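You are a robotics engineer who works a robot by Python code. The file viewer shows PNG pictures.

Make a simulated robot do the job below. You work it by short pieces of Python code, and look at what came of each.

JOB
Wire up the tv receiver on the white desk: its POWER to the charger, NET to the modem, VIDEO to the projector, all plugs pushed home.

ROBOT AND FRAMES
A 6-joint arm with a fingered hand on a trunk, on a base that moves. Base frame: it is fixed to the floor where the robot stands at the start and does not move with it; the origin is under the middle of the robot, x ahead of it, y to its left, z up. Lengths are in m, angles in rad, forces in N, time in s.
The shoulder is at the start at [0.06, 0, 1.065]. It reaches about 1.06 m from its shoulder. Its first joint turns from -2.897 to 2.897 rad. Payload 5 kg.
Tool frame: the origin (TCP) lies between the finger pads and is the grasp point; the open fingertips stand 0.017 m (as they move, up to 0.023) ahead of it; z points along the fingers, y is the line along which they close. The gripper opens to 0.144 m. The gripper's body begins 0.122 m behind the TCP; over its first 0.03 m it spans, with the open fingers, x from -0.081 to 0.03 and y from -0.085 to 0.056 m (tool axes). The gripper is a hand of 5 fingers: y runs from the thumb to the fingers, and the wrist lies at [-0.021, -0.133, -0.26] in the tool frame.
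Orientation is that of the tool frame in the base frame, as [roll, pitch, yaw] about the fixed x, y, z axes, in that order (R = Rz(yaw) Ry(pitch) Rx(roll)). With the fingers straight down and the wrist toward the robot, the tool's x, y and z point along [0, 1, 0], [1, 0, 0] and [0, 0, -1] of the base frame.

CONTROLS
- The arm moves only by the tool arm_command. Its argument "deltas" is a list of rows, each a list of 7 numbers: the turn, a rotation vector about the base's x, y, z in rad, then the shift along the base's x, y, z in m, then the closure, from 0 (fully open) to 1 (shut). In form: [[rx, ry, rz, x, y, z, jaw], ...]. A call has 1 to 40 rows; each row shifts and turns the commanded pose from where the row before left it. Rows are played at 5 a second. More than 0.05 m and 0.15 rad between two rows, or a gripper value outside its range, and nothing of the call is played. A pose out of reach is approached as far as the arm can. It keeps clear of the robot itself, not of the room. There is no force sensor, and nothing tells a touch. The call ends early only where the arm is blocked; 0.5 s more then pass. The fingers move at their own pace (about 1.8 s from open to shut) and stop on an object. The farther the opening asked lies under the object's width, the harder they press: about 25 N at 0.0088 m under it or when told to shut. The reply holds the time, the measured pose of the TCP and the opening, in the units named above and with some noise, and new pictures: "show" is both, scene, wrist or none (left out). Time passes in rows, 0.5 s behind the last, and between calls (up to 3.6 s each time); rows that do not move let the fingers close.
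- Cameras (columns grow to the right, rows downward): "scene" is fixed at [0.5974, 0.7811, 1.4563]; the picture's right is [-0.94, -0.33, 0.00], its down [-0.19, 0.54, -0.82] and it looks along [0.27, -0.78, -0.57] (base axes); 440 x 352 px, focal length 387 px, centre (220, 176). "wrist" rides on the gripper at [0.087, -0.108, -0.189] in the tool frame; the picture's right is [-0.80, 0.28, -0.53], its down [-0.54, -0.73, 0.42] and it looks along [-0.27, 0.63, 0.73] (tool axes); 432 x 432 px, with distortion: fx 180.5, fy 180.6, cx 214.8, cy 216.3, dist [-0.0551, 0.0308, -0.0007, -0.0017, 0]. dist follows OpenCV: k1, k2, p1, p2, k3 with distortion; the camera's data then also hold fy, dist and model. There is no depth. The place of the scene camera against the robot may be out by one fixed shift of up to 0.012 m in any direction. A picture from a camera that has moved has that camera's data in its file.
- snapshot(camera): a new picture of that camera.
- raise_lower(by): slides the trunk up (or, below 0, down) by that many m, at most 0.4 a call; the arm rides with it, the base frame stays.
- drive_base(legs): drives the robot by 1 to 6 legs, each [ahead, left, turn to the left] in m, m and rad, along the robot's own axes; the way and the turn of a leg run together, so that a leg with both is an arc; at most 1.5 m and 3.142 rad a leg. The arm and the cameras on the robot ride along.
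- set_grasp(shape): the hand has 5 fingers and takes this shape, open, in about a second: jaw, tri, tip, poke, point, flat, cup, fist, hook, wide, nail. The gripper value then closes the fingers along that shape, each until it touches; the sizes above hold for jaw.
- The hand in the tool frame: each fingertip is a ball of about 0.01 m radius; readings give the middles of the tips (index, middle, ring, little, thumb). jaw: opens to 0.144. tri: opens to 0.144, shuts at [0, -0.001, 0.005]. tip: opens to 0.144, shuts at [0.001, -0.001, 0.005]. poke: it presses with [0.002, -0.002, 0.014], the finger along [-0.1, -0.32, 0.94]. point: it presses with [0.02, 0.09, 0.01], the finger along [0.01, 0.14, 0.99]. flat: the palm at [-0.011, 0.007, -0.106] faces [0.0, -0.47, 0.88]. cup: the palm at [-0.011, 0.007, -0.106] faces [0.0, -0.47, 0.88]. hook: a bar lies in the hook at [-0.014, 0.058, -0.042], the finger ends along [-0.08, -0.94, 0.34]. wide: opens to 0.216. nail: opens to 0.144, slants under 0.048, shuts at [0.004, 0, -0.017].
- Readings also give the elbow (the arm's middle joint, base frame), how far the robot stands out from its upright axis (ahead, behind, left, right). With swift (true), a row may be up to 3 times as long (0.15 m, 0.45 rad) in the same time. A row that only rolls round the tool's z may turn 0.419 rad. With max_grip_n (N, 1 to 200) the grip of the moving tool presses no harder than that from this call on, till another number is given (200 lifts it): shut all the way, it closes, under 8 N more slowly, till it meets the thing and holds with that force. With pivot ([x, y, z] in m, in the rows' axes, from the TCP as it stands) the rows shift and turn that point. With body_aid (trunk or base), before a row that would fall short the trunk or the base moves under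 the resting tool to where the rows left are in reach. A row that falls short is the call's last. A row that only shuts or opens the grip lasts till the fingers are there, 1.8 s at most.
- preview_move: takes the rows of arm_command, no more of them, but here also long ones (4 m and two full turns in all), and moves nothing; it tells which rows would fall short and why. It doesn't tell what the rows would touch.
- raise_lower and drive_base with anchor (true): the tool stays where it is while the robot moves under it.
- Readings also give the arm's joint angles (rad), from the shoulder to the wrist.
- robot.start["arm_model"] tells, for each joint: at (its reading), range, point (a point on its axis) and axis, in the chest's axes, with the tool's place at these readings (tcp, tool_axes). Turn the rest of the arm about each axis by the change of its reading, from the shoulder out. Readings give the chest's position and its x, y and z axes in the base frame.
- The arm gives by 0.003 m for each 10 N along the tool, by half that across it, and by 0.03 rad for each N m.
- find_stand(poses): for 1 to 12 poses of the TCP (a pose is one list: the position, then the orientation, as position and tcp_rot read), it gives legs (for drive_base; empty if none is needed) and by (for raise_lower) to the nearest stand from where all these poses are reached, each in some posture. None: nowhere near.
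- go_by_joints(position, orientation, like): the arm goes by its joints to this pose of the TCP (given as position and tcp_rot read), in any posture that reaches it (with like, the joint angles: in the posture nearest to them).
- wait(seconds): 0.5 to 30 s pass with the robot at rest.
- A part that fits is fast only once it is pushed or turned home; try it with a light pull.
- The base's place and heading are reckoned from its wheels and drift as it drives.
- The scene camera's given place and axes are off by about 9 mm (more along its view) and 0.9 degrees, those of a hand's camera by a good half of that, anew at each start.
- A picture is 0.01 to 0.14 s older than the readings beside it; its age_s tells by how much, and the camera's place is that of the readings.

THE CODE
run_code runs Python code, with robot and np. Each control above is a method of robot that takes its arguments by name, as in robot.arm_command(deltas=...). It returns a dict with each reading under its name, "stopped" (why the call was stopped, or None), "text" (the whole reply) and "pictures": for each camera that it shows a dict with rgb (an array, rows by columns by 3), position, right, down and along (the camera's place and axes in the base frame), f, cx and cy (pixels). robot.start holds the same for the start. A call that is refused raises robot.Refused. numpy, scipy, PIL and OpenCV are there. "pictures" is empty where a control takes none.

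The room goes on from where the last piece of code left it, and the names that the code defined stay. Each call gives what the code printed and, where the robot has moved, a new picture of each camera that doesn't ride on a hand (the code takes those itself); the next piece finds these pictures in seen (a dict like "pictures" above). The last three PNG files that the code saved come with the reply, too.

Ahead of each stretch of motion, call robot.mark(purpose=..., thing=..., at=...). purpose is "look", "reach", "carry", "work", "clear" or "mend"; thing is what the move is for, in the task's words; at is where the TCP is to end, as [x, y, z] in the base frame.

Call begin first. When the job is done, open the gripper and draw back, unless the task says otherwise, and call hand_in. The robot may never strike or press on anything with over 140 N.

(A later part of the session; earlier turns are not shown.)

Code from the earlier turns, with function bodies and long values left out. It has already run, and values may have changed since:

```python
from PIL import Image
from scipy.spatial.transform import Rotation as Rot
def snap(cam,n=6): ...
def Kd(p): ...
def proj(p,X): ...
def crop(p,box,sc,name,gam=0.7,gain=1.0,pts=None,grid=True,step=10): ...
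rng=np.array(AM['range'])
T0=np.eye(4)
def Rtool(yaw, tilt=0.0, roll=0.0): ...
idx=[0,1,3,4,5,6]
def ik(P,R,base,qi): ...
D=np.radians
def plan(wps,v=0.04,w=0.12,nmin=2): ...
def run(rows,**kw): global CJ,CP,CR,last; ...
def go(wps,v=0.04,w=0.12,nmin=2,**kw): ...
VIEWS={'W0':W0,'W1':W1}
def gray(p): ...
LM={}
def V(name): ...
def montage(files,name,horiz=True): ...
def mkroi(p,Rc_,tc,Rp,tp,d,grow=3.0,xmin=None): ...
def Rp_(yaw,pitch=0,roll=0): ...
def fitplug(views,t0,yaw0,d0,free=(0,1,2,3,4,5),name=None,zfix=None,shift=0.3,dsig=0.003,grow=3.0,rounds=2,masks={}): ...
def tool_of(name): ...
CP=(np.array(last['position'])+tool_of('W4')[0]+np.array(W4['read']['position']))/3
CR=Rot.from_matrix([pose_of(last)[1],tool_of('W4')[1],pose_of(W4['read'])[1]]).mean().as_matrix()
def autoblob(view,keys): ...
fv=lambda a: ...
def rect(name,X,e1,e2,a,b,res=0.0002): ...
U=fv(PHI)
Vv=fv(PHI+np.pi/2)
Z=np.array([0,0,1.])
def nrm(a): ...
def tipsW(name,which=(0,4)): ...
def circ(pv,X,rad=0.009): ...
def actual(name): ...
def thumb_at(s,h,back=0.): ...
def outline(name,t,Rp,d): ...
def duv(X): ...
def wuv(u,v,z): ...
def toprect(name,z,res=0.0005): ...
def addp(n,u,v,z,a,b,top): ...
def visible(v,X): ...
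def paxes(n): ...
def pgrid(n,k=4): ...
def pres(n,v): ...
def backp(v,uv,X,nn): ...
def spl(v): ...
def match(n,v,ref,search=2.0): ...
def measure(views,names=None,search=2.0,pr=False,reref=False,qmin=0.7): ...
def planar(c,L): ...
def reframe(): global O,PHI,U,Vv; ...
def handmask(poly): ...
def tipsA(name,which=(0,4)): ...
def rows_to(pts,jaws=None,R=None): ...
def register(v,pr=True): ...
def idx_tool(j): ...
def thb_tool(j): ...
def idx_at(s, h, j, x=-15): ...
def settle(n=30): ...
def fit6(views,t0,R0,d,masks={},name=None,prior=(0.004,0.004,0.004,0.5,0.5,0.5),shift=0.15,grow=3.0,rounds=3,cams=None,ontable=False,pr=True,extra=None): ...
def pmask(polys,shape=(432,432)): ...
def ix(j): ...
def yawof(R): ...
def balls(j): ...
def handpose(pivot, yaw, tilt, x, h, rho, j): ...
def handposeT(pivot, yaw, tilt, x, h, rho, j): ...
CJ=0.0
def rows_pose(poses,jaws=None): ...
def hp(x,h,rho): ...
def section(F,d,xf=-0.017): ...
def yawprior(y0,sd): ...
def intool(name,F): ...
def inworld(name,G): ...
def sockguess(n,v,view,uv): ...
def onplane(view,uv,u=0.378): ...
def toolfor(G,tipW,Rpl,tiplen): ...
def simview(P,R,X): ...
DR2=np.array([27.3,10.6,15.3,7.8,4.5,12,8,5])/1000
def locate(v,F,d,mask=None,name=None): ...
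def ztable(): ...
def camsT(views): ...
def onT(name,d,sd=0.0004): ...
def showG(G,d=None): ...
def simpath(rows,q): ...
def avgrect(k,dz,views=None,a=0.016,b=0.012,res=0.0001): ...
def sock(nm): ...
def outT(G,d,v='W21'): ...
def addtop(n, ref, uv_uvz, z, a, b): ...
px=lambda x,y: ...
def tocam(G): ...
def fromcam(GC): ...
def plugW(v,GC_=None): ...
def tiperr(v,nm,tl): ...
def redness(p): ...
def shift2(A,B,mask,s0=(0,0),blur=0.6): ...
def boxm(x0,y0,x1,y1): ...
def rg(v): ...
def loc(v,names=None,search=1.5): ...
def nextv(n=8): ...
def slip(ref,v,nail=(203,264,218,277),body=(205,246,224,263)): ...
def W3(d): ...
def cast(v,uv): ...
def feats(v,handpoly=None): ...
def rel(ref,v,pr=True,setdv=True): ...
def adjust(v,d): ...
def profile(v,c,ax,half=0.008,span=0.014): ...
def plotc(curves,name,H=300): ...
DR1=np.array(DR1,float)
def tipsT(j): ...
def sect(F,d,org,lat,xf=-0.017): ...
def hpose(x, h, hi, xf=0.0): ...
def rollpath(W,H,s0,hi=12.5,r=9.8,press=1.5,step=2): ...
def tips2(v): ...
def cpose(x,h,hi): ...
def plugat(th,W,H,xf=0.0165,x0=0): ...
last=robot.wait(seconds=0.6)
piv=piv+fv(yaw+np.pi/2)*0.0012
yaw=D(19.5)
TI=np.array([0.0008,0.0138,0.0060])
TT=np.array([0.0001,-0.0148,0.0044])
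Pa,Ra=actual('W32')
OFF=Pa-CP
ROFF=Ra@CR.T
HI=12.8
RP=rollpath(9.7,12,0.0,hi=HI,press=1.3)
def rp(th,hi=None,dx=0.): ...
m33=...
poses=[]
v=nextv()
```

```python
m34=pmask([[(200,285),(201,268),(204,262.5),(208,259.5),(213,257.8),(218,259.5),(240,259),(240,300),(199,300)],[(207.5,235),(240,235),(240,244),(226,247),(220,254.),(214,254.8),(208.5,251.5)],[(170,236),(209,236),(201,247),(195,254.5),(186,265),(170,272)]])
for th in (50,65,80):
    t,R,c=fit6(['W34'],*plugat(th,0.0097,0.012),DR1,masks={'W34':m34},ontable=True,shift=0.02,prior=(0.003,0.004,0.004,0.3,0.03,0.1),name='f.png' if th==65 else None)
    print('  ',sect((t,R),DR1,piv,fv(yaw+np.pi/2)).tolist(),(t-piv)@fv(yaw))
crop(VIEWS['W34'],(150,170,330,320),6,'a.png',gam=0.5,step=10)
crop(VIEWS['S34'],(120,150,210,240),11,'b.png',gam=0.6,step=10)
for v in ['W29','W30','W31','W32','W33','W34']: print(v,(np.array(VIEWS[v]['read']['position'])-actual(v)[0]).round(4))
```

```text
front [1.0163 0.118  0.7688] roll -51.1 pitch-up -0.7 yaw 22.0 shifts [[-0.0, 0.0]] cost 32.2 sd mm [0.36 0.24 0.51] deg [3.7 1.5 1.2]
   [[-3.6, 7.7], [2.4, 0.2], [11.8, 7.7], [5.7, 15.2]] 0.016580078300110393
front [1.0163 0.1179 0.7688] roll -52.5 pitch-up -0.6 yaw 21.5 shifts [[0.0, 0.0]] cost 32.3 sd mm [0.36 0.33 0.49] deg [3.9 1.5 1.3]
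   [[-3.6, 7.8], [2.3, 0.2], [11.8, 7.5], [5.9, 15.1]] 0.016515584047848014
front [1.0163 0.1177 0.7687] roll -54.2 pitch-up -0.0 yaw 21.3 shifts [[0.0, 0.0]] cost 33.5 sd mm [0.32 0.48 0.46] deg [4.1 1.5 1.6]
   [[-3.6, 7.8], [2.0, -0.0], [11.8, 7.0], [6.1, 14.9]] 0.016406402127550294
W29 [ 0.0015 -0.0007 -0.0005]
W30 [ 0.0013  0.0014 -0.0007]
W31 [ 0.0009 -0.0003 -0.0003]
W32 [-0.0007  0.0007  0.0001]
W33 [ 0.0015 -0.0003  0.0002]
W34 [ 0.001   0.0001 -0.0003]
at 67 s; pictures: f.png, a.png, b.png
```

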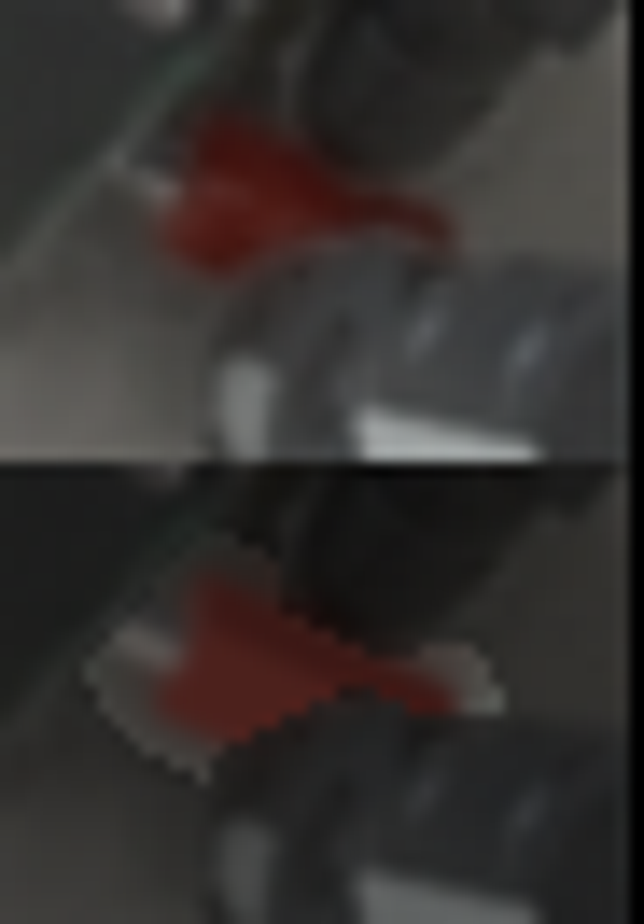

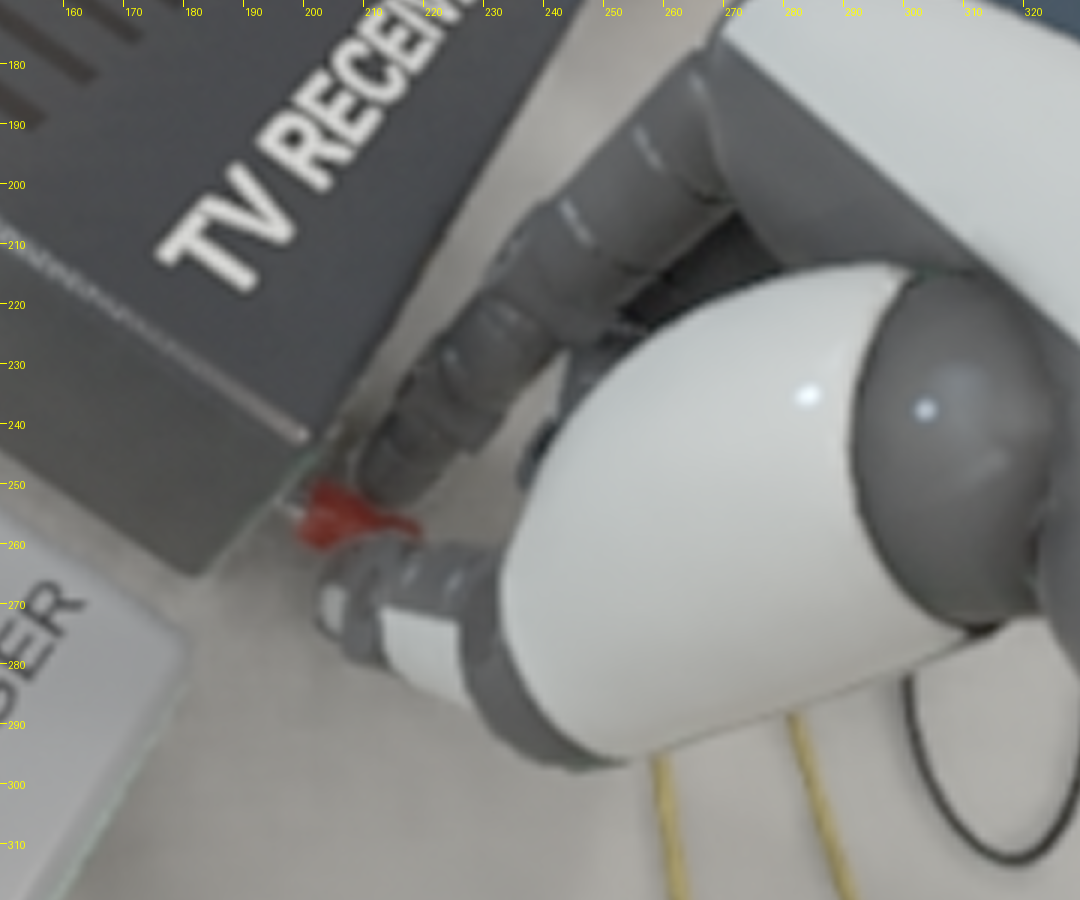

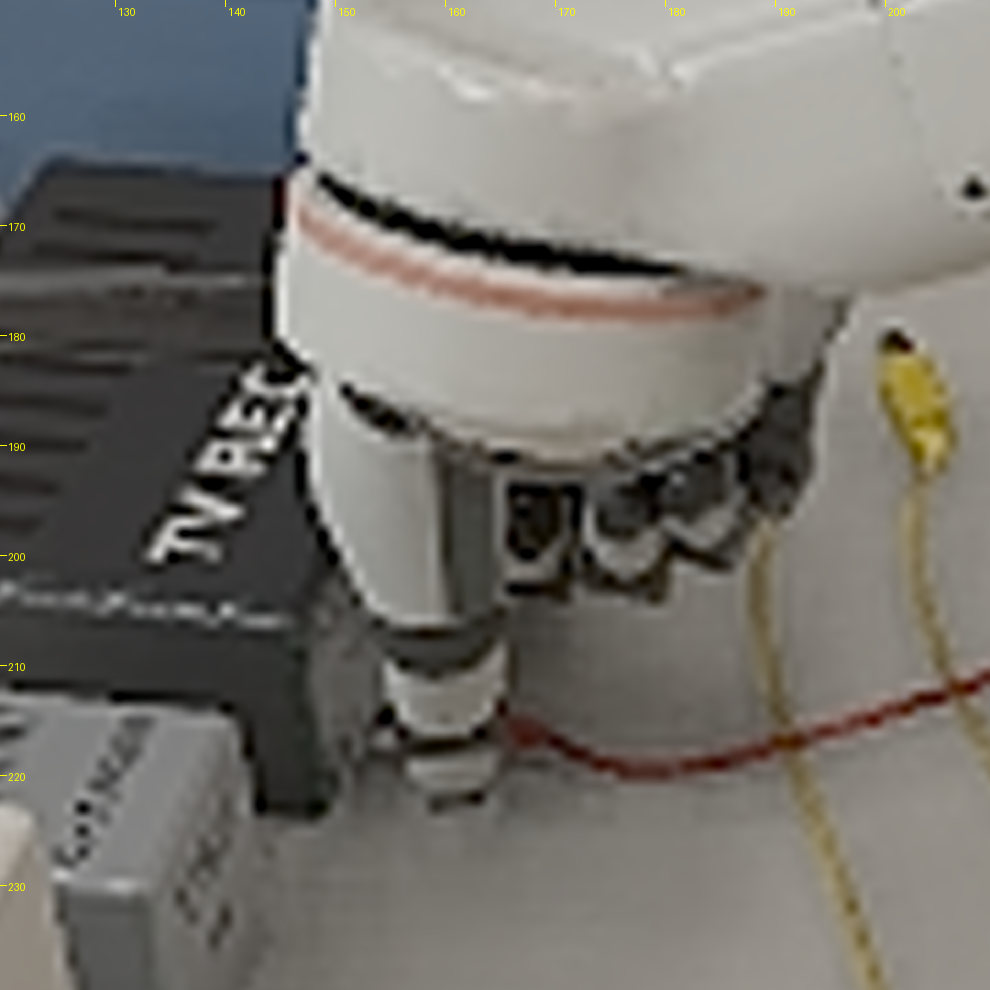

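```python
def ipose(xi,hi,ht): return cpose(xi+np.sqrt(np.linalg.norm(TT-TI)**2*1e6-(hi-ht)**2),ht,hi)
poses=[ipose(*a) for a in [(-8.0,14.3,12.0),(-5.2,16.8,13.0),(-1.2,18.4,13.6),(3.5,19.0,14),(7.5,18.7,14),(8.5,17.8,13.5)]]
robot.mark(purpose='work',thing='POWER plug of the red lead',at=poses[-1][0].tolist())
run(rows_pose(poses))
v=nextv();VIEWS['S'+v[1:]]=snap('scene',8);rel('W34',v);print(tips2(v))
crop(VIEWS[v],(185,236,230,281),18,'a1.png',gam=0.5,step=5,pts=outline(v,*plugat(90,0.0097,0.012,x0=0.0023),DR1))
crop(VIEWS['S'+v[1:]],(140,195,180,235),20,'a2.png',gam=0.6,step=10)
montage(['a1.png','a2.png'],'a.png')
```

```text
t 68.1 stop None pos [0.9949 0.1301 0.7808] err mm [-0.1  1.4 -0.8] rot err [-0.0044 -0.0035 -0.0043] open 0.0031
  idx [0.0008, 0.0125, 0.007] thumb [-0.0004, -0.014, 0.0038] q [-0.129, 0.714, 0.0, 1.299, -1.344, 1.368, 1.607] chest [0.2023, 0.0799, 0.904]
W34 -> W35 n 83 near 52 chi 1.65 dTCP [-3.47 18.9   2.67] drot [-141.2  -27.4   -6.5] sd [0.05 0.05 0.12]
[[0.9, 8.8, 19.3], [0.1, 37.2, 15.0]]
at 68 s; pictures: scene, a.png
```

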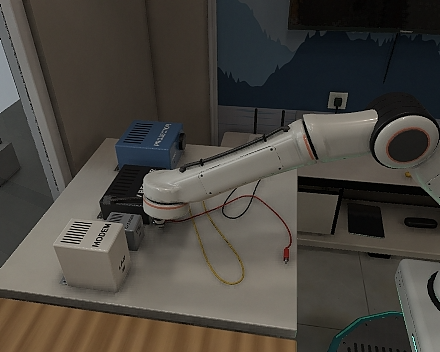

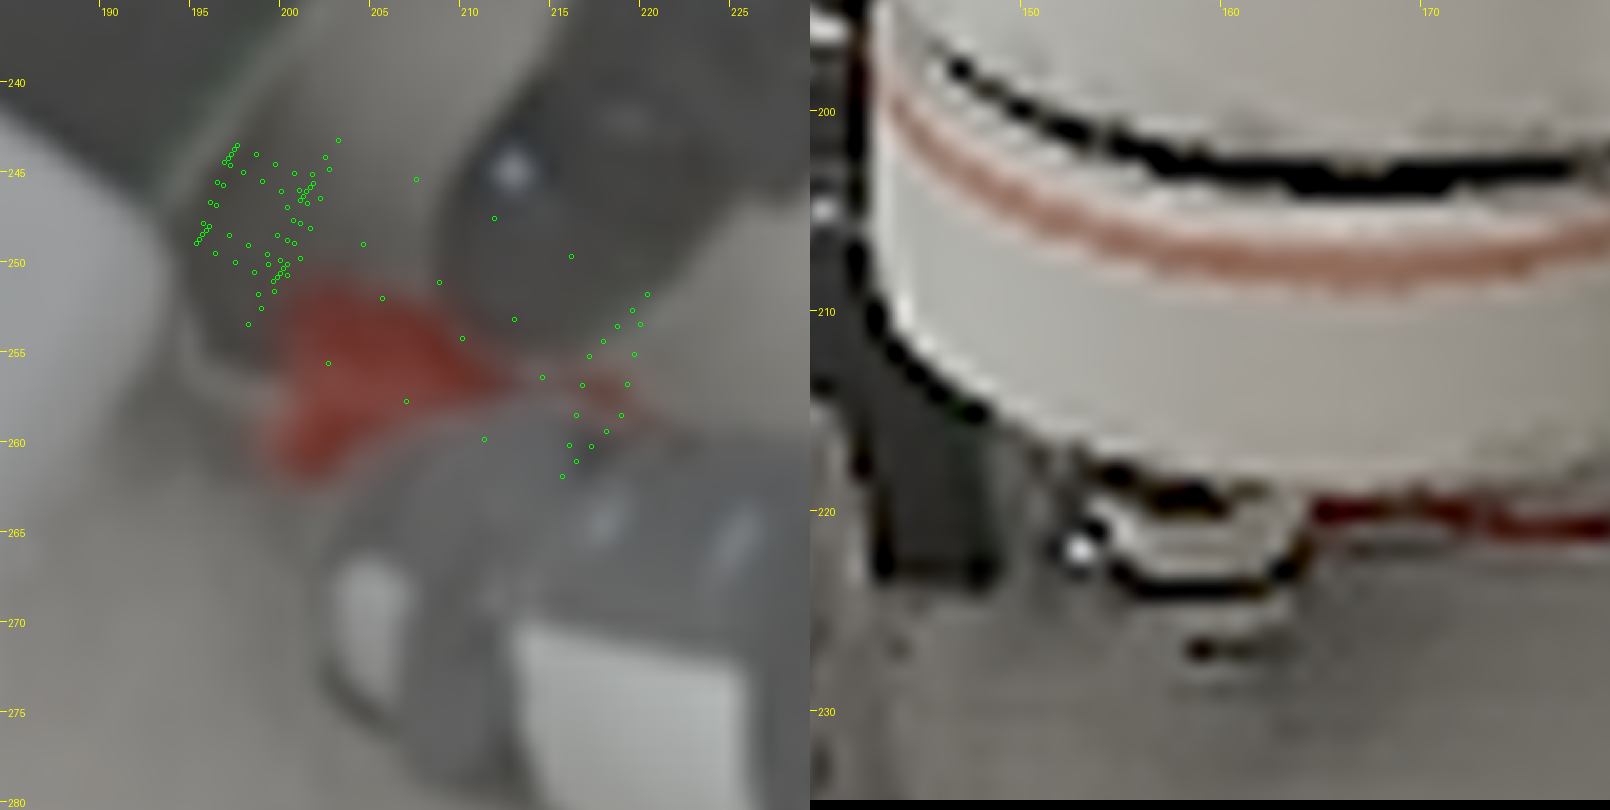

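```python
m35=pmask([[(200,285),(201,268),(203.5,262.5),(207.5,259),(213,257),(218,259),(240,258),(240,300),(199,300)],[(207.5,235),(240,235),(240,244),(226,248),(220,255.),(214,255.8),(208.,252.5)],[(170,236),(201,236),(194.5,248),(194,254.5),(186,266),(170,272)]])
for th in (45,60,75,90):
    t,R,c=fit6(['W35'],*plugat(th,0.0097,0.012,x0=0.019),DR1,masks={'W35':m35},ontable=True,shift=0.02,prior=(0.003,0.004,0.004,0.3,0.1,0.1),name='f%d.png'%th if th>50 else None)
    print('  ',sect((t,R),DR1,piv,fv(yaw+np.pi/2)).tolist(),(t-piv)@fv(yaw))
```

```text
front [1.009  0.1318 0.7686] roll -58.5 pitch-up -1.5 yaw 15.3 shifts [[0.0, -0.0]] cost 48.4 sd mm [0.43 0.31 1.07] deg [3.8 4.  1.7]
   [[13.9, 8.7], [18.9, 0.4], [29.1, 6.7], [24.1, 14.9]] 0.014277638111246115
front [1.0087 0.1352 0.7687] roll -55.3 pitch-up -1.5 yaw 24.4 shifts [[0.0, 0.0]] cost 29.3 sd mm [0.33 0.46 0.93] deg [3.5 3.7 1.8]
   [[14.4, 8.4], [19.9, 0.4], [29.7, 7.3], [24.3, 15.2]] 0.01512363705083652
front [1.0088 0.1351 0.7686] roll -57.3 pitch-up -1.1 yaw 24.0 shifts [[-0.0, -0.0]] cost 30.0 sd mm [0.35 0.61 0.75] deg [3.5 3.2 2.1]
   [[14.5, 8.5], [19.7, 0.3], [29.8, 6.8], [24.6, 14.9]] 0.015206193182659023
front [1.0069 0.1373 0.7664] roll -92.9 pitch-up -5.3 yaw 21.4 shifts [[0.0, 0.0]] cost 46.9 sd mm [0.42 1.03 0.76] deg [4.4 3.2 3.8]
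   [[19.9, 11.8], [19.4, 2.2], [31.3, 1.6], [31.8, 11.2]] 0.014157701795413114
at 68 s; pictures: f60.png, f75.png, f90.png
```

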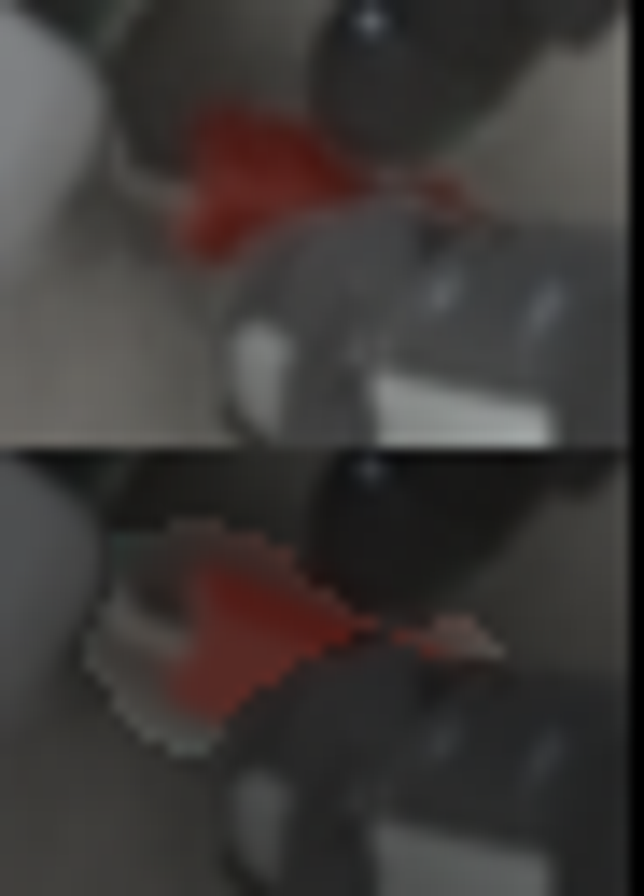

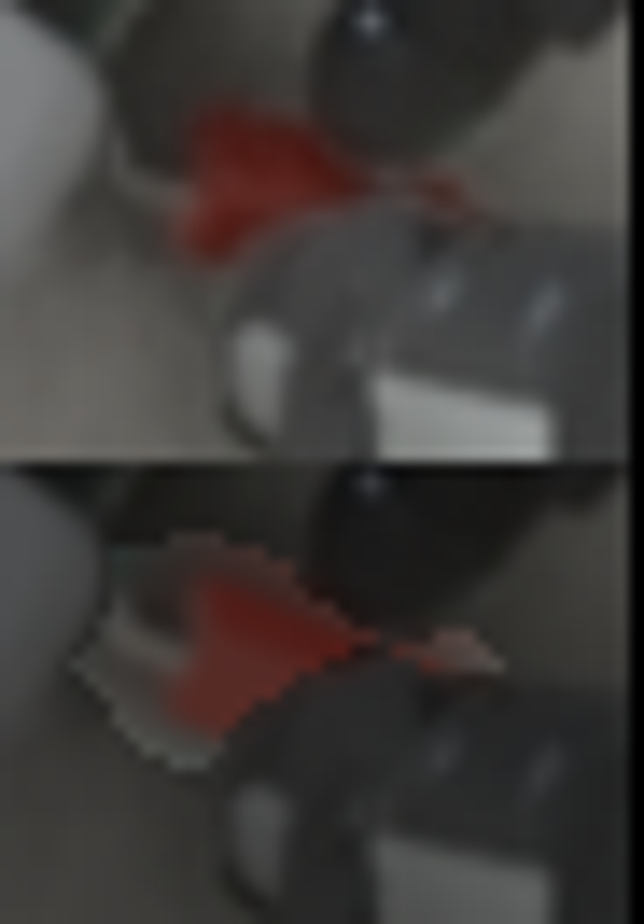

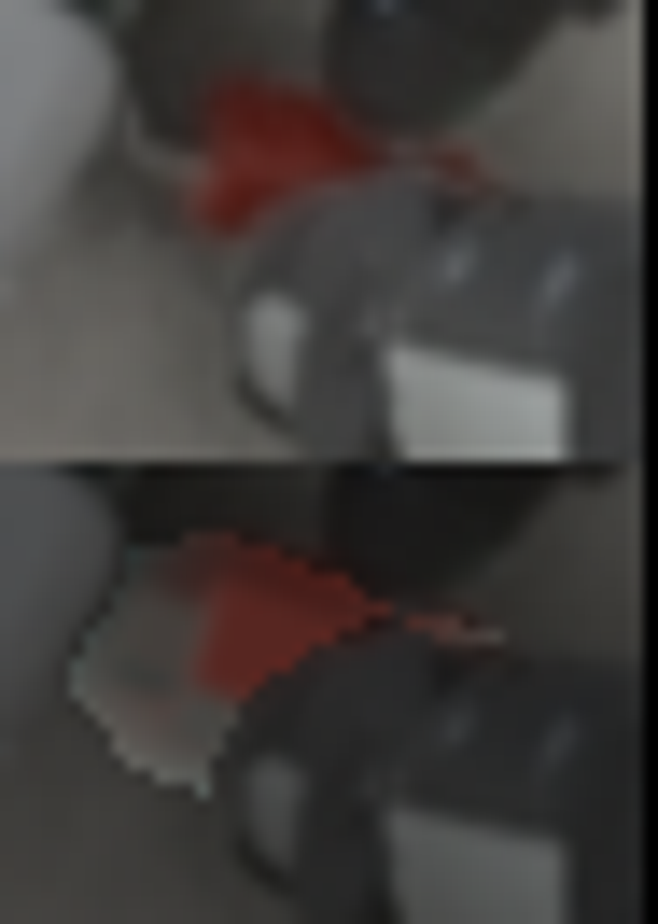

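```python
P1=CP+Z*0.022-fv(yaw)*0.03
robot.mark(purpose='mend',thing='POWER plug of the red lead',at=P1.tolist())
lat=fv(yaw+np.pi/2)
R1=Rtool(yaw,D(8),D(5))
rows=rows_pose([(CP+Z*0.001+lat*0.001,CR),(CP+Z*0.003+lat*0.002,CR),(CP+Z*0.007+lat*0.002,CR)])
run(rows+[[0,0,0,0,0,0.004,CJ]])
go([(P1,R1,CJ)],v=0.015,w=0.1)
v=nextv();VIEWS['S'+v[1:]]=snap('scene',8);register(v)
c=plugat(90,0.0097,0.012,x0=0.02)[0]-fv(yaw)*0.014
uv=proj(V(v),c)[0].round().astype(int)
crop(VIEWS[v],(uv[0]-25,uv[1]-22,uv[0]+35,uv[1]+28),16,'a1.png',gam=0.5,step=5)
crop(VIEWS['S'+v[1:]],(140,200,190,240),20,'a2.png',gam=0.6,step=10)
montage(['a1.png','a2.png'],'a.png')
```

```text
t 69.3 stop None pos [0.9948 0.1318 0.792 ] err mm [ 0.5  1.3 -0.6] rot err [-0.0025 -0.0028 -0.004 ] open 0.0061
  idx [0.0007, 0.013, 0.0064] thumb [-0.0004, -0.014, 0.0038] q [-0.131, 0.705, 0.0, 1.288, -1.34, 1.384, 1.585] chest [0.2023, 0.0799, 0.904]
t 70.6 stop None pos [0.9676 0.1207 0.804 ] err mm [0.9 2.1 0.4] rot err [-0.0021  0.0015 -0.0023] open 0.0061
  idx [0.0007, 0.013, 0.0064] thumb [-0.0004, -0.014, 0.0038] q [-0.014, 0.583, 0.0, 1.346, -0.969, 1.267, 1.381] chest [0.2023, 0.0797, 0.904]
W36 n 11 rms 0.028 dv [ 0.   1.3 -0.9 -0.4 -0.1 -0.5] TCP [0.966  0.1202 0.8044] vs cmd [-0.7  1.6  0.8] [-0.0014  0.0004  0.0003]
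at 71 s; pictures: scene, a.png
```

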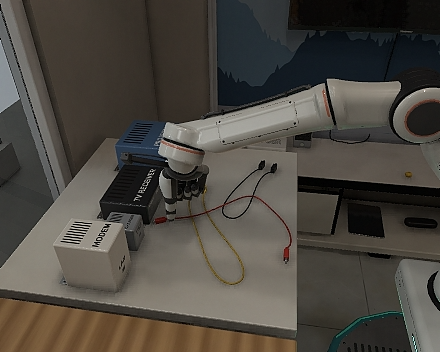

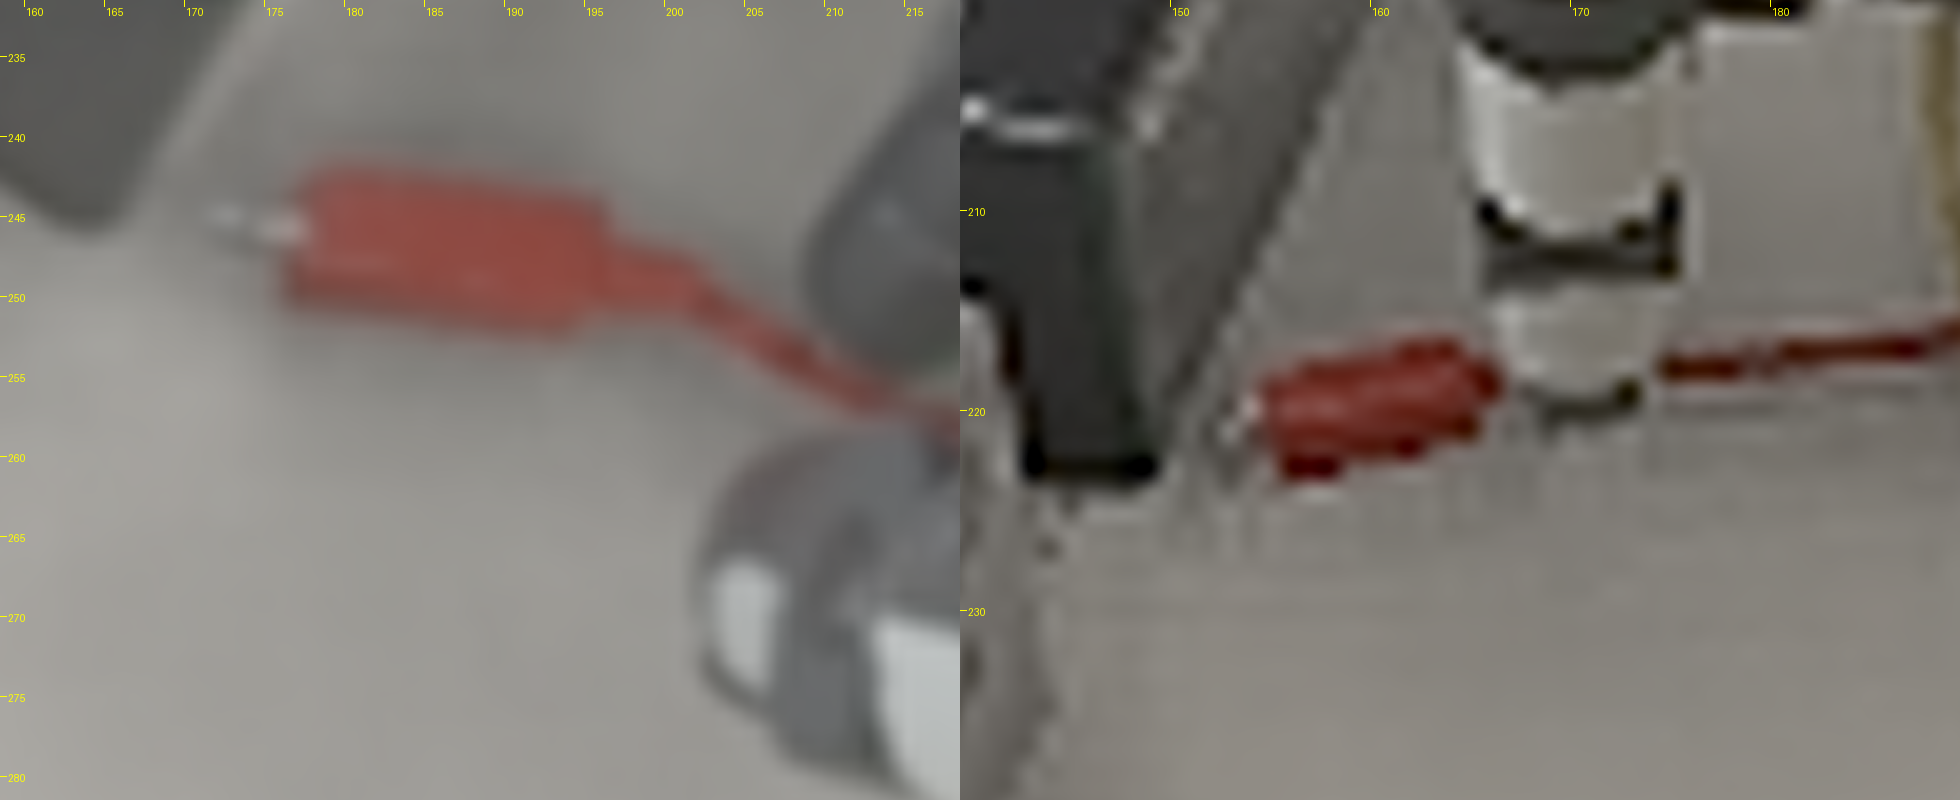

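```python
base=(0.2005,0.0796,0.172,0.904);q0=last['joint angles']
for nm,c in [('yel1',LM['yel1']),('yel2',LM['yel2'])]:
    for hd in (-54,-38,110,126):
        out=[]
        for rl in (-30,0):
            q,e=ik(c+Z*0.018,Rtool(D(hd),D(12),D(rl)),base,q0 if hd<0 else [0.1,0.5,0,1.8,-0.5,0.5,2.0]);out.append('%s %.3f'%(q.round(2),e))
        print(nm,c.round(3),hd,*out)
print(rng)
crop(VIEWS['S27'],(180,150,300,230),10,'b.png',gam=0.6,step=10)
for v in ['W36','W27','W21','W17']: print(v,proj(V(v),[LM['yel1'],LM['yel2']]).round(0).tolist())
im=rect('W3',np.array([0.85,0.0,0.767]),-Vv,U,0.33,0.25,0.0005);Image.fromarray((np.clip(im/255,0,1)**0.7*255).astype(np.uint8)).save('a.png')
im=rect('S0',np.array([0.85,0.0,0.767]),-Vv,U,0.33,0.25,0.0005);Image.fromarray((np.clip(im/255,0,1)**0.7*255).astype(np.uint8)).save('c.png')
```

```text
yel1 [ 0.98  -0.024  0.769] -54 [-0.94  1.62  0.    0.05  1.87 -2.43  3.  ] 0.121 [-0.84  1.31  0.    0.41  2.02 -1.96  3.  ] 0.063
yel1 [ 0.98  -0.024  0.769] -38 [-0.99  1.65  0.    0.03  1.8  -2.44  3.  ] 0.048 [-0.9   1.41  0.    0.25  1.99 -2.09  2.97] 0.000
yel1 [ 0.98  -0.024  0.769] 110 [-0.37  0.95  0.    1.32 -0.01  1.19  0.77] 0.000 [-0.49  1.04  0.    0.91 -0.92  1.22  1.73] 0.000
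yel1 [ 0.98  -0.024  0.769] 126 [-0.34  1.12  0.    1.02 -0.36  1.51  0.78] 0.000 [-0.48  1.19  0.    0.65 -1.03  1.54  1.46] 0.000
yel2 [ 0.948 -0.047  0.77 ] -54 [-0.9   1.54  0.    0.2   1.87 -2.39  3.  ] 0.108 [-0.81  1.23  0.    0.55  1.99 -1.92  3.  ] 0.050
yel2 [ 0.948 -0.047  0.77 ] -38 [-0.96  1.6   0.    0.13  1.81 -2.43  3.  ] 0.036 [-0.86  1.22  0.    0.59  1.87 -1.88  2.91] 0.000
yel2 [ 0.948 -0.047  0.77 ] 110 [-0.31  0.91  0.    1.39 -0.05  1.25  0.72] 0.000 [-0.44  0.97  0.    1.01 -0.89  1.23  1.65] 0.000
yel2 [ 0.948 -0.047  0.77 ] 126 [-0.28  1.07  0.    1.1  -0.39  1.56  0.72] 0.000 [-0.43  1.11  0.    0.78 -1.01  1.53  1.38] 0.000
[[-2.86234  2.86234]
 [-1.46608  2.05949]
 [ 0.       0.     ]
 [ 0.03491  2.56563]
 [-2.86234  2.86234]
 [-2.86234  2.86234]
 [-3.00197  3.00197]]
W36 [[247.0, 203.0], [264.0, 208.0]]
W27 [[218.0, 210.0], [236.0, 217.0]]
W21 [[218.0, 223.0], [235.0, 230.0]]
W17 [[332.0, 197.0], [338.0, 214.0]]
at 71 s; pictures: b.png, a.png, c.png
```

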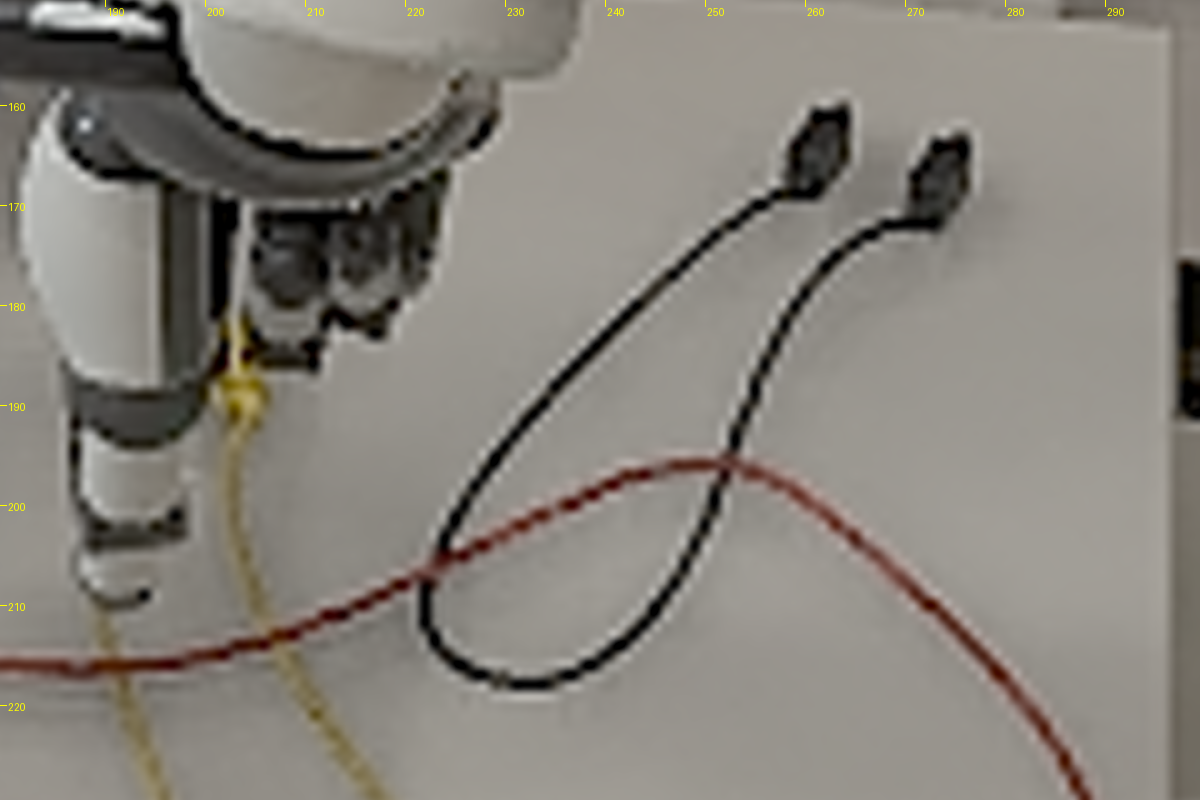

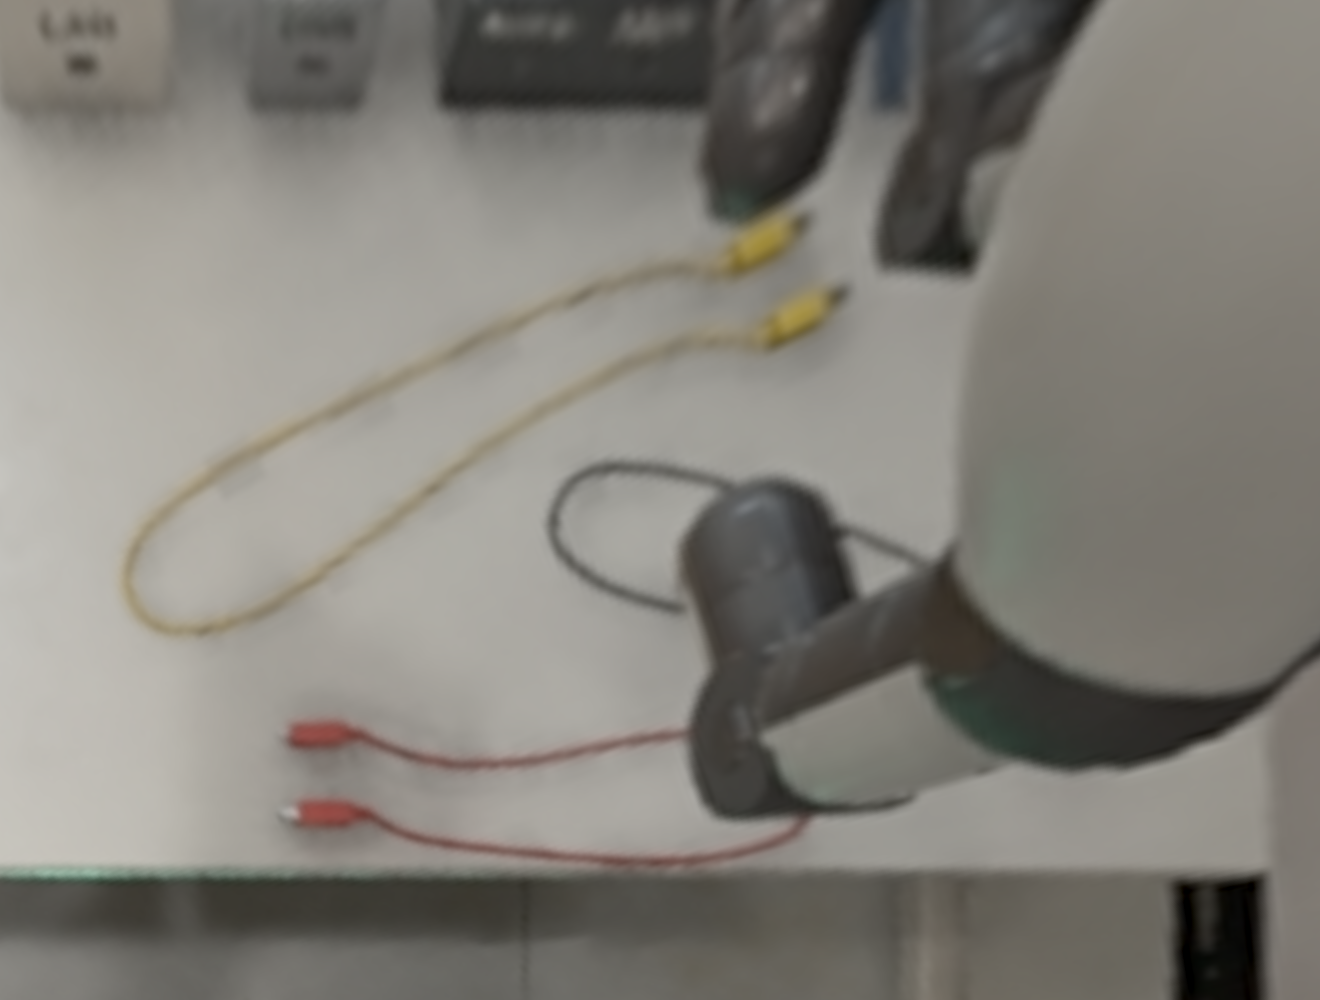

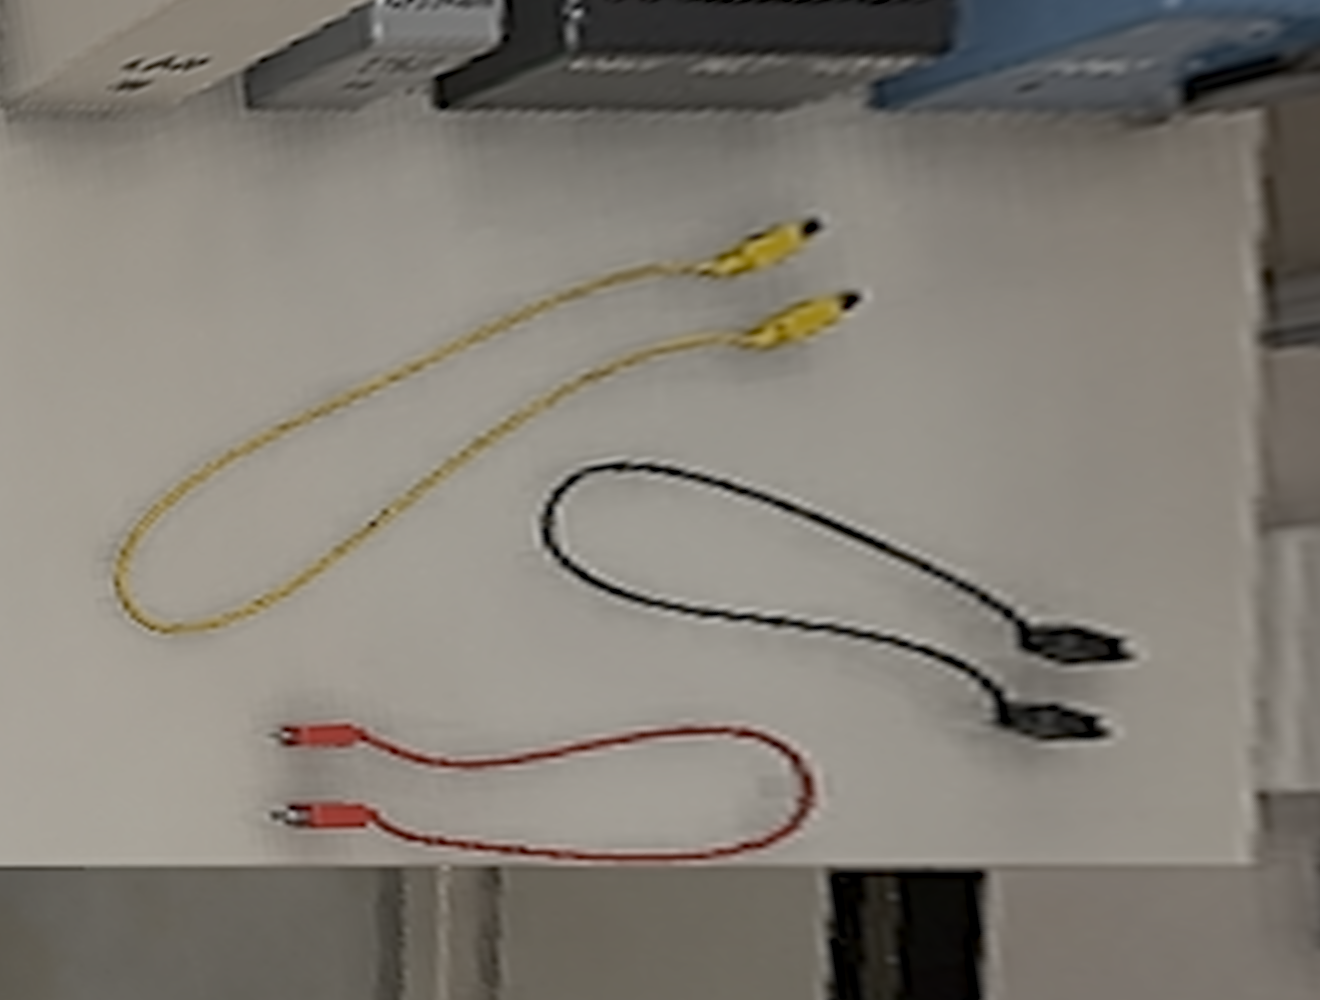

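```python
print(DR2)
ZT=0.7613
t2,R2,c=fit6(['W20','W19','S27'],np.array([0.6623,0.1509,ZT+0.0076]),Rp_(D(101)),DR2,shift=0.1,prior=(0.004,0.004,0.004,0.01,0.01,0.2),ontable=True,name='a.png');print(duv(t2))
yaw=yawof(R2);TILT=D(8);TI=np.array([0.001,0.0167,0.0062]);TT=np.array([0.0002,-0.0178,0.0046])
piv=t2-fv(yaw)*0.0165+fv(yaw+np.pi/2)*0.0053;piv[2]=ZT;print(duv(piv))
RP=rollpath(10.6,15.3,0.0,hi=12.5,press=1.3);print(RP[::3].round(1))
for dz in (0,-0.05,-0.1):
  for x,h,hi in [(0,35,22),(0,25,12.5),(15,20,12.5),(24,11,12),(24,30,30)]:
    P,R,rho=hpose(x,h,hi);q,e=ik(P,R,(base[0],base[1],base[2],base[3]+dz),[0.1,-0.3,0,2.3,-1.2,0.5,2.0]);print(dz,x,h,round(np.degrees(rho)),q.round(2),round(e,4))
for v in ['W19','W20']: print(v,VIEWS[v]['read']['joint angles'])
```

```text
[0.0273 0.0106 0.0153 0.0078 0.0045 0.012  0.008  0.005 ]
front [0.6609 0.1511 0.769 ] roll -1.5 pitch-up -0.5 yaw 100.7 shifts [[0.03, 0.04], [-0.15, 0.03], [-0.16, -0.31]] cost 846.9 sd mm [0.12 0.1  0.19] deg [0.3 0.4 0.2]
[0.02535868 0.49173302 0.76902287]
[0.02008407 0.47522489 0.7613    ]
[[ 0.   0.   0.  25.1  0.  23.8 19.  12.6]
 [ 6.   1.   1.6 25.1  1.6 23.8 18.9 12.1]
 [12.   2.   3.2 25.   3.1 23.7 18.7 11.3]
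 [18.   3.   4.9 24.8  4.8 23.5 18.4 10.3]
 [24.   3.9  6.6 24.5  6.4 23.2 17.9  9. ]
 [30.   4.8  8.4 24.2  8.1 22.9 17.3  7.6]
 [36.   5.7 10.1 23.7  9.8 22.4 16.4  6.3]
 [42.   6.6 11.9 23.  11.5 21.8 15.3  5.2]
 [48.   7.4 13.7 22.3 13.2 21.1 14.   4.2]
 [54.   8.1 15.5 21.3 15.  20.1 12.3  3.3]
 [60.   8.8 17.3 20.2 16.7 19.  10.4  2.5]
 [66.   9.4 19.1 18.8 18.4 17.8  8.1  1.9]
 [72.  10.  20.8 17.3 20.  16.3  5.5  1.4]
 [78.  10.5 22.4 15.5 21.5 14.6  2.6  1.1]
 [84.  10.6 23.8 13.5 22.8 12.6 -0.8  0.8]
 [90.  10.6 25.1 11.3 24.  10.6 -4.4  0.6]]
0 0 35 20 [-0.8   0.25  0.    1.88 -1.3   1.03  2.44] 0.0
0 0 25 19 [-0.8   0.26  0.    1.91 -1.27  0.98  2.43] 0.0
0 15 20 10 [-0.76  0.12  0.    2.08 -1.06  0.81  2.29] 0.0
0 24 11 -4 [-0.68 -0.04  0.    2.31 -0.46  0.61  1.74] 0.0
0 24 30 -2 [-0.69 -0.07  0.    2.26 -0.66  0.67  1.93] 0.0
-0.05 0 35 20 [-0.8   0.2   0.    1.81 -1.38  1.18  2.44] 0.0
-0.05 0 25 19 [-0.8   0.19  0.    1.84 -1.35  1.13  2.44] 0.0
-0.05 15 20 10 [-0.76  0.05  0.    2.01 -1.18  0.96  2.34] 0.0
-0.05 24 11 -4 [-0.68 -0.14  0.    2.24 -0.74  0.74  1.99] 0.0
-0.05 24 30 -2 [-0.69 -0.15  0.    2.19 -0.88  0.81  2.1 ] 0.0
-0.1 0 35 20 [-0.8   0.16  0.    1.72 -1.44  1.33  2.43] 0.0
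-0.1 0 25 19 [-0.8   0.15  0.    1.75 -1.42  1.28  2.43] 0.0
-0.1 15 20 10 [-0.76 -0.    0.    1.92 -1.27  1.11  2.36] 0.0
-0.1 24 11 -4 [-0.68 -0.2   0.    2.15 -0.92  0.88  2.12] 0.0
-0.1 24 30 -2 [-0.69 -0.2   0.    2.09 -1.02  0.95  2.19] 0.0
W19 [0.244, -0.183, 0.0, 2.447, 0.771, 0.365, -1.004]
W20 [0.241, -0.213, 0.0, 2.433, 0.672, 0.396, -0.915]
at 71 s; pictures: a.png
```

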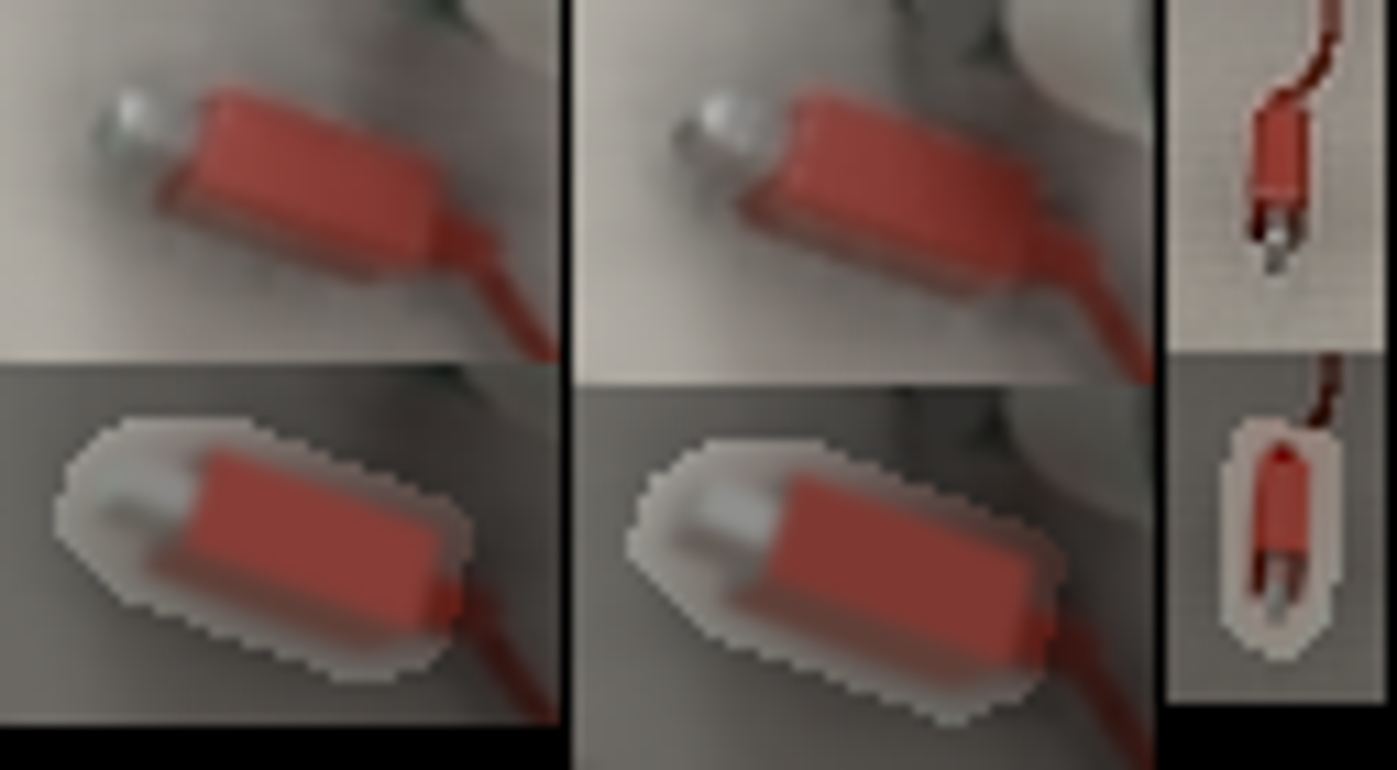

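```python
JR=0.899;TI=np.array([0.001,0.0171,0.0060]);TT=np.array([0.0002,-0.0182,0.0044])
P1,R1,_=hpose(0,37,24.5);print(P1,duv(P1))
Pm=(CP+P1)/2+Z*0.045;Rm=Rtool((yaw+D(19.5))/2,D(8),D(14))
rows=plan([(Pm,Rm,JR),(P1+Z*0.012+U*0.012,R1,JR),(P1,R1,JR,0.012)],v=0.04,w=0.13)
for r_ in rows: r_[6]=JR
print(len(rows));simpath(rows,last['joint angles'])
```

```text
[0.67717687 0.1365243  0.79668587] [0.03872337 0.47444315 0.79668587]
16
   [0.956 0.119 0.809] [-1.02  0.84  0.    1.12  1.55 -1.07  1.87] 0.0
   [0.933 0.12  0.82 ] [-1.    0.75  0.    1.22  1.57 -0.99  1.72] 0.0
   [0.912 0.122 0.829] [-0.98  0.67  0.    1.3   1.61 -0.92  1.56] 0.0
   [0.89  0.123 0.835] [-0.96  0.6   0.    1.38  1.67 -0.86  1.38] 0.0
   [0.869 0.124 0.841] [-0.93  0.54  0.    1.44  1.73 -0.82  1.21] 0.0
   [0.847 0.126 0.844] [-0.91  0.49  0.    1.5   1.8  -0.78  1.03] 0.0
   [0.826 0.127 0.845] [-0.89  0.44  0.    1.55  1.87 -0.76  0.86] 0.0
   [0.805 0.129 0.844] [-0.88  0.4   0.    1.61  1.94 -0.74  0.68] 0.0
   [0.781 0.131 0.841] [-0.86  0.36  0.    1.66  2.03 -0.73  0.47] 0.0
   [0.758 0.133 0.835] [-0.84  0.32  0.    1.71  2.12 -0.74  0.25] 0.0
   [0.735 0.135 0.829] [-0.82  0.3   0.    1.75  2.21 -0.75  0.06] 0.0
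   [0.715 0.137 0.821] [-0.81  0.28  0.    1.79  2.27 -0.77 -0.09] 0.0
   [0.698 0.138 0.814] [-0.8   0.26  0.    1.83  2.3  -0.78 -0.19] 0.0
   [0.687 0.139 0.807] [-0.8   0.24  0.    1.86  2.31 -0.76 -0.22] 0.0
   [0.68  0.137 0.8  ] [-0.8   0.23  0.    1.89  2.31 -0.74 -0.24] 0.0
   [0.677 0.137 0.797] [-0.8   0.23  0.    1.91  2.32 -0.73 -0.25] 0.0
at 71 s; pictures: none, as the robot has not moved
```

```python
am=robot.start['arm_model']
QAT=np.array(am['at'])
def fk(q,allp=False,_q0=QAT.copy(),_pt=np.array(am['point']),_ax=np.array(am['axis']),_T0=T0.copy()):
    T=np.eye(4);P=[]
    for i in range(7):
        P.append(T[:3,:3]@_pt[i]+T[:3,3])
        if i==2: continue
        a=_ax[i]/np.linalg.norm(_ax[i]);R=Rot.from_rotvec(a*(q[i]-_q0[i])).as_matrix()
        M=np.eye(4);M[:3,:3]=R;M[:3,3]=_pt[i]-R@_pt[i];T=T@M
    return (T@_T0,np.array(P)) if allp else T@_T0
print(T0.round(3),idx)
print(last['joint angles'],ik(CP,CR,base,last['joint angles']))
def simposes(poses,q,b=None,every=1):
    for i,(P,R) in enumerate(poses):
        q,e=ik(P,R,b or base,q)
        if i%every==0 or i==len(poses)-1 or e>0.0005: print('  ',duv(P).round(3),q.round(2),round(e,4))
    return q
def poses_of(rows):
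    P,R=CP.copy(),CR.copy();o=[]
    for rw in rows: P=P+np.array(rw[3:6]);R=Rot.from_rotvec(rw[:3]).as_matrix()@R;o.append((P,R))
    return o
qq=simposes(poses_of(rows),last['joint angles'],every=2)
RP=rollpath(10.6,15.3,0.0,hi=12.5,press=1.3)
qq=simposes([hpose(a[4],a[5],12.5)[:2] for a in RP[::3]],qq,every=2)
```

```text
[[ 0.     1.     0.     0.479]
 [ 1.    -0.    -0.001 -0.428]
 [-0.001  0.    -1.    -0.03 ]
 [ 0.     0.     0.     1.   ]] [0, 1, 3, 4, 5, 6]
[-0.014, 0.583, 0.0, 1.346, -0.969, 1.267, 1.381] (array([-0.00926616,  0.59016061,  0.        ,  1.3402705 , -0.96384144,  1.26373607,  1.37480958]), np.float64(4.029644096766567e-14))
   [0.309 0.406 0.809] [-0.    0.54  0.    1.4  -0.93  1.22  1.33] 0.0
   [0.266 0.417 0.829] [ 0.04  0.37  0.    1.59 -0.77  1.06  1.12] 0.0
   [0.225 0.427 0.841] [ 0.09  0.24  0.    1.72 -0.59  0.96  0.84] 0.0
   [0.184 0.438 0.845] [ 0.12  0.14  0.    1.84 -0.42  0.9   0.52] 0.0
   [0.14  0.45  0.841] [ 0.16  0.05  0.    1.94 -0.24  0.87  0.14] 0.0
   [0.095 0.463 0.829] [ 0.2  -0.    0.    2.03 -0.08  0.89 -0.28] 0.0
   [0.06  0.472 0.814] [ 0.21 -0.04  0.    2.11  0.01  0.91 -0.54] 0.0
   [0.041 0.475 0.8  ] [ 0.22 -0.07  0.    2.18  0.04  0.88 -0.57] 0.0
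   [0.039 0.474 0.797] [ 0.22 -0.07  0.    2.19  0.05  0.87 -0.58] 0.0
   [0.039 0.474 0.784] [ 0.23 -0.08  0.    2.24  0.11  0.79 -0.6 ] 0.0
   [0.036 0.474 0.784] [ 0.23 -0.09  0.    2.25  0.11  0.79 -0.6 ] 0.0
   [0.032 0.474 0.784] [ 0.24 -0.11  0.    2.27  0.13  0.77 -0.62] 0.0
   [0.029 0.474 0.784] [ 0.24 -0.13  0.    2.3   0.16  0.74 -0.64] 0.0
   [0.026 0.474 0.783] [ 0.25 -0.17  0.    2.34  0.22  0.7  -0.68] 0.0
   [0.022 0.474 0.782] [ 0.27 -0.21  0.    2.4   0.32  0.64 -0.75] 0.0
   [0.019 0.474 0.781] [ 0.29 -0.27  0.    2.47  0.48  0.56 -0.89] 0.0
   [0.015 0.474 0.779] [ 0.33 -0.33  0.    2.56  0.75  0.49 -1.14] 0.0
   [0.014 0.474 0.778] [ 0.35 -0.32  0.    2.57  0.85  0.5  -1.26] 0.012
at 71 s; pictures: none, as the robot has not moved
```

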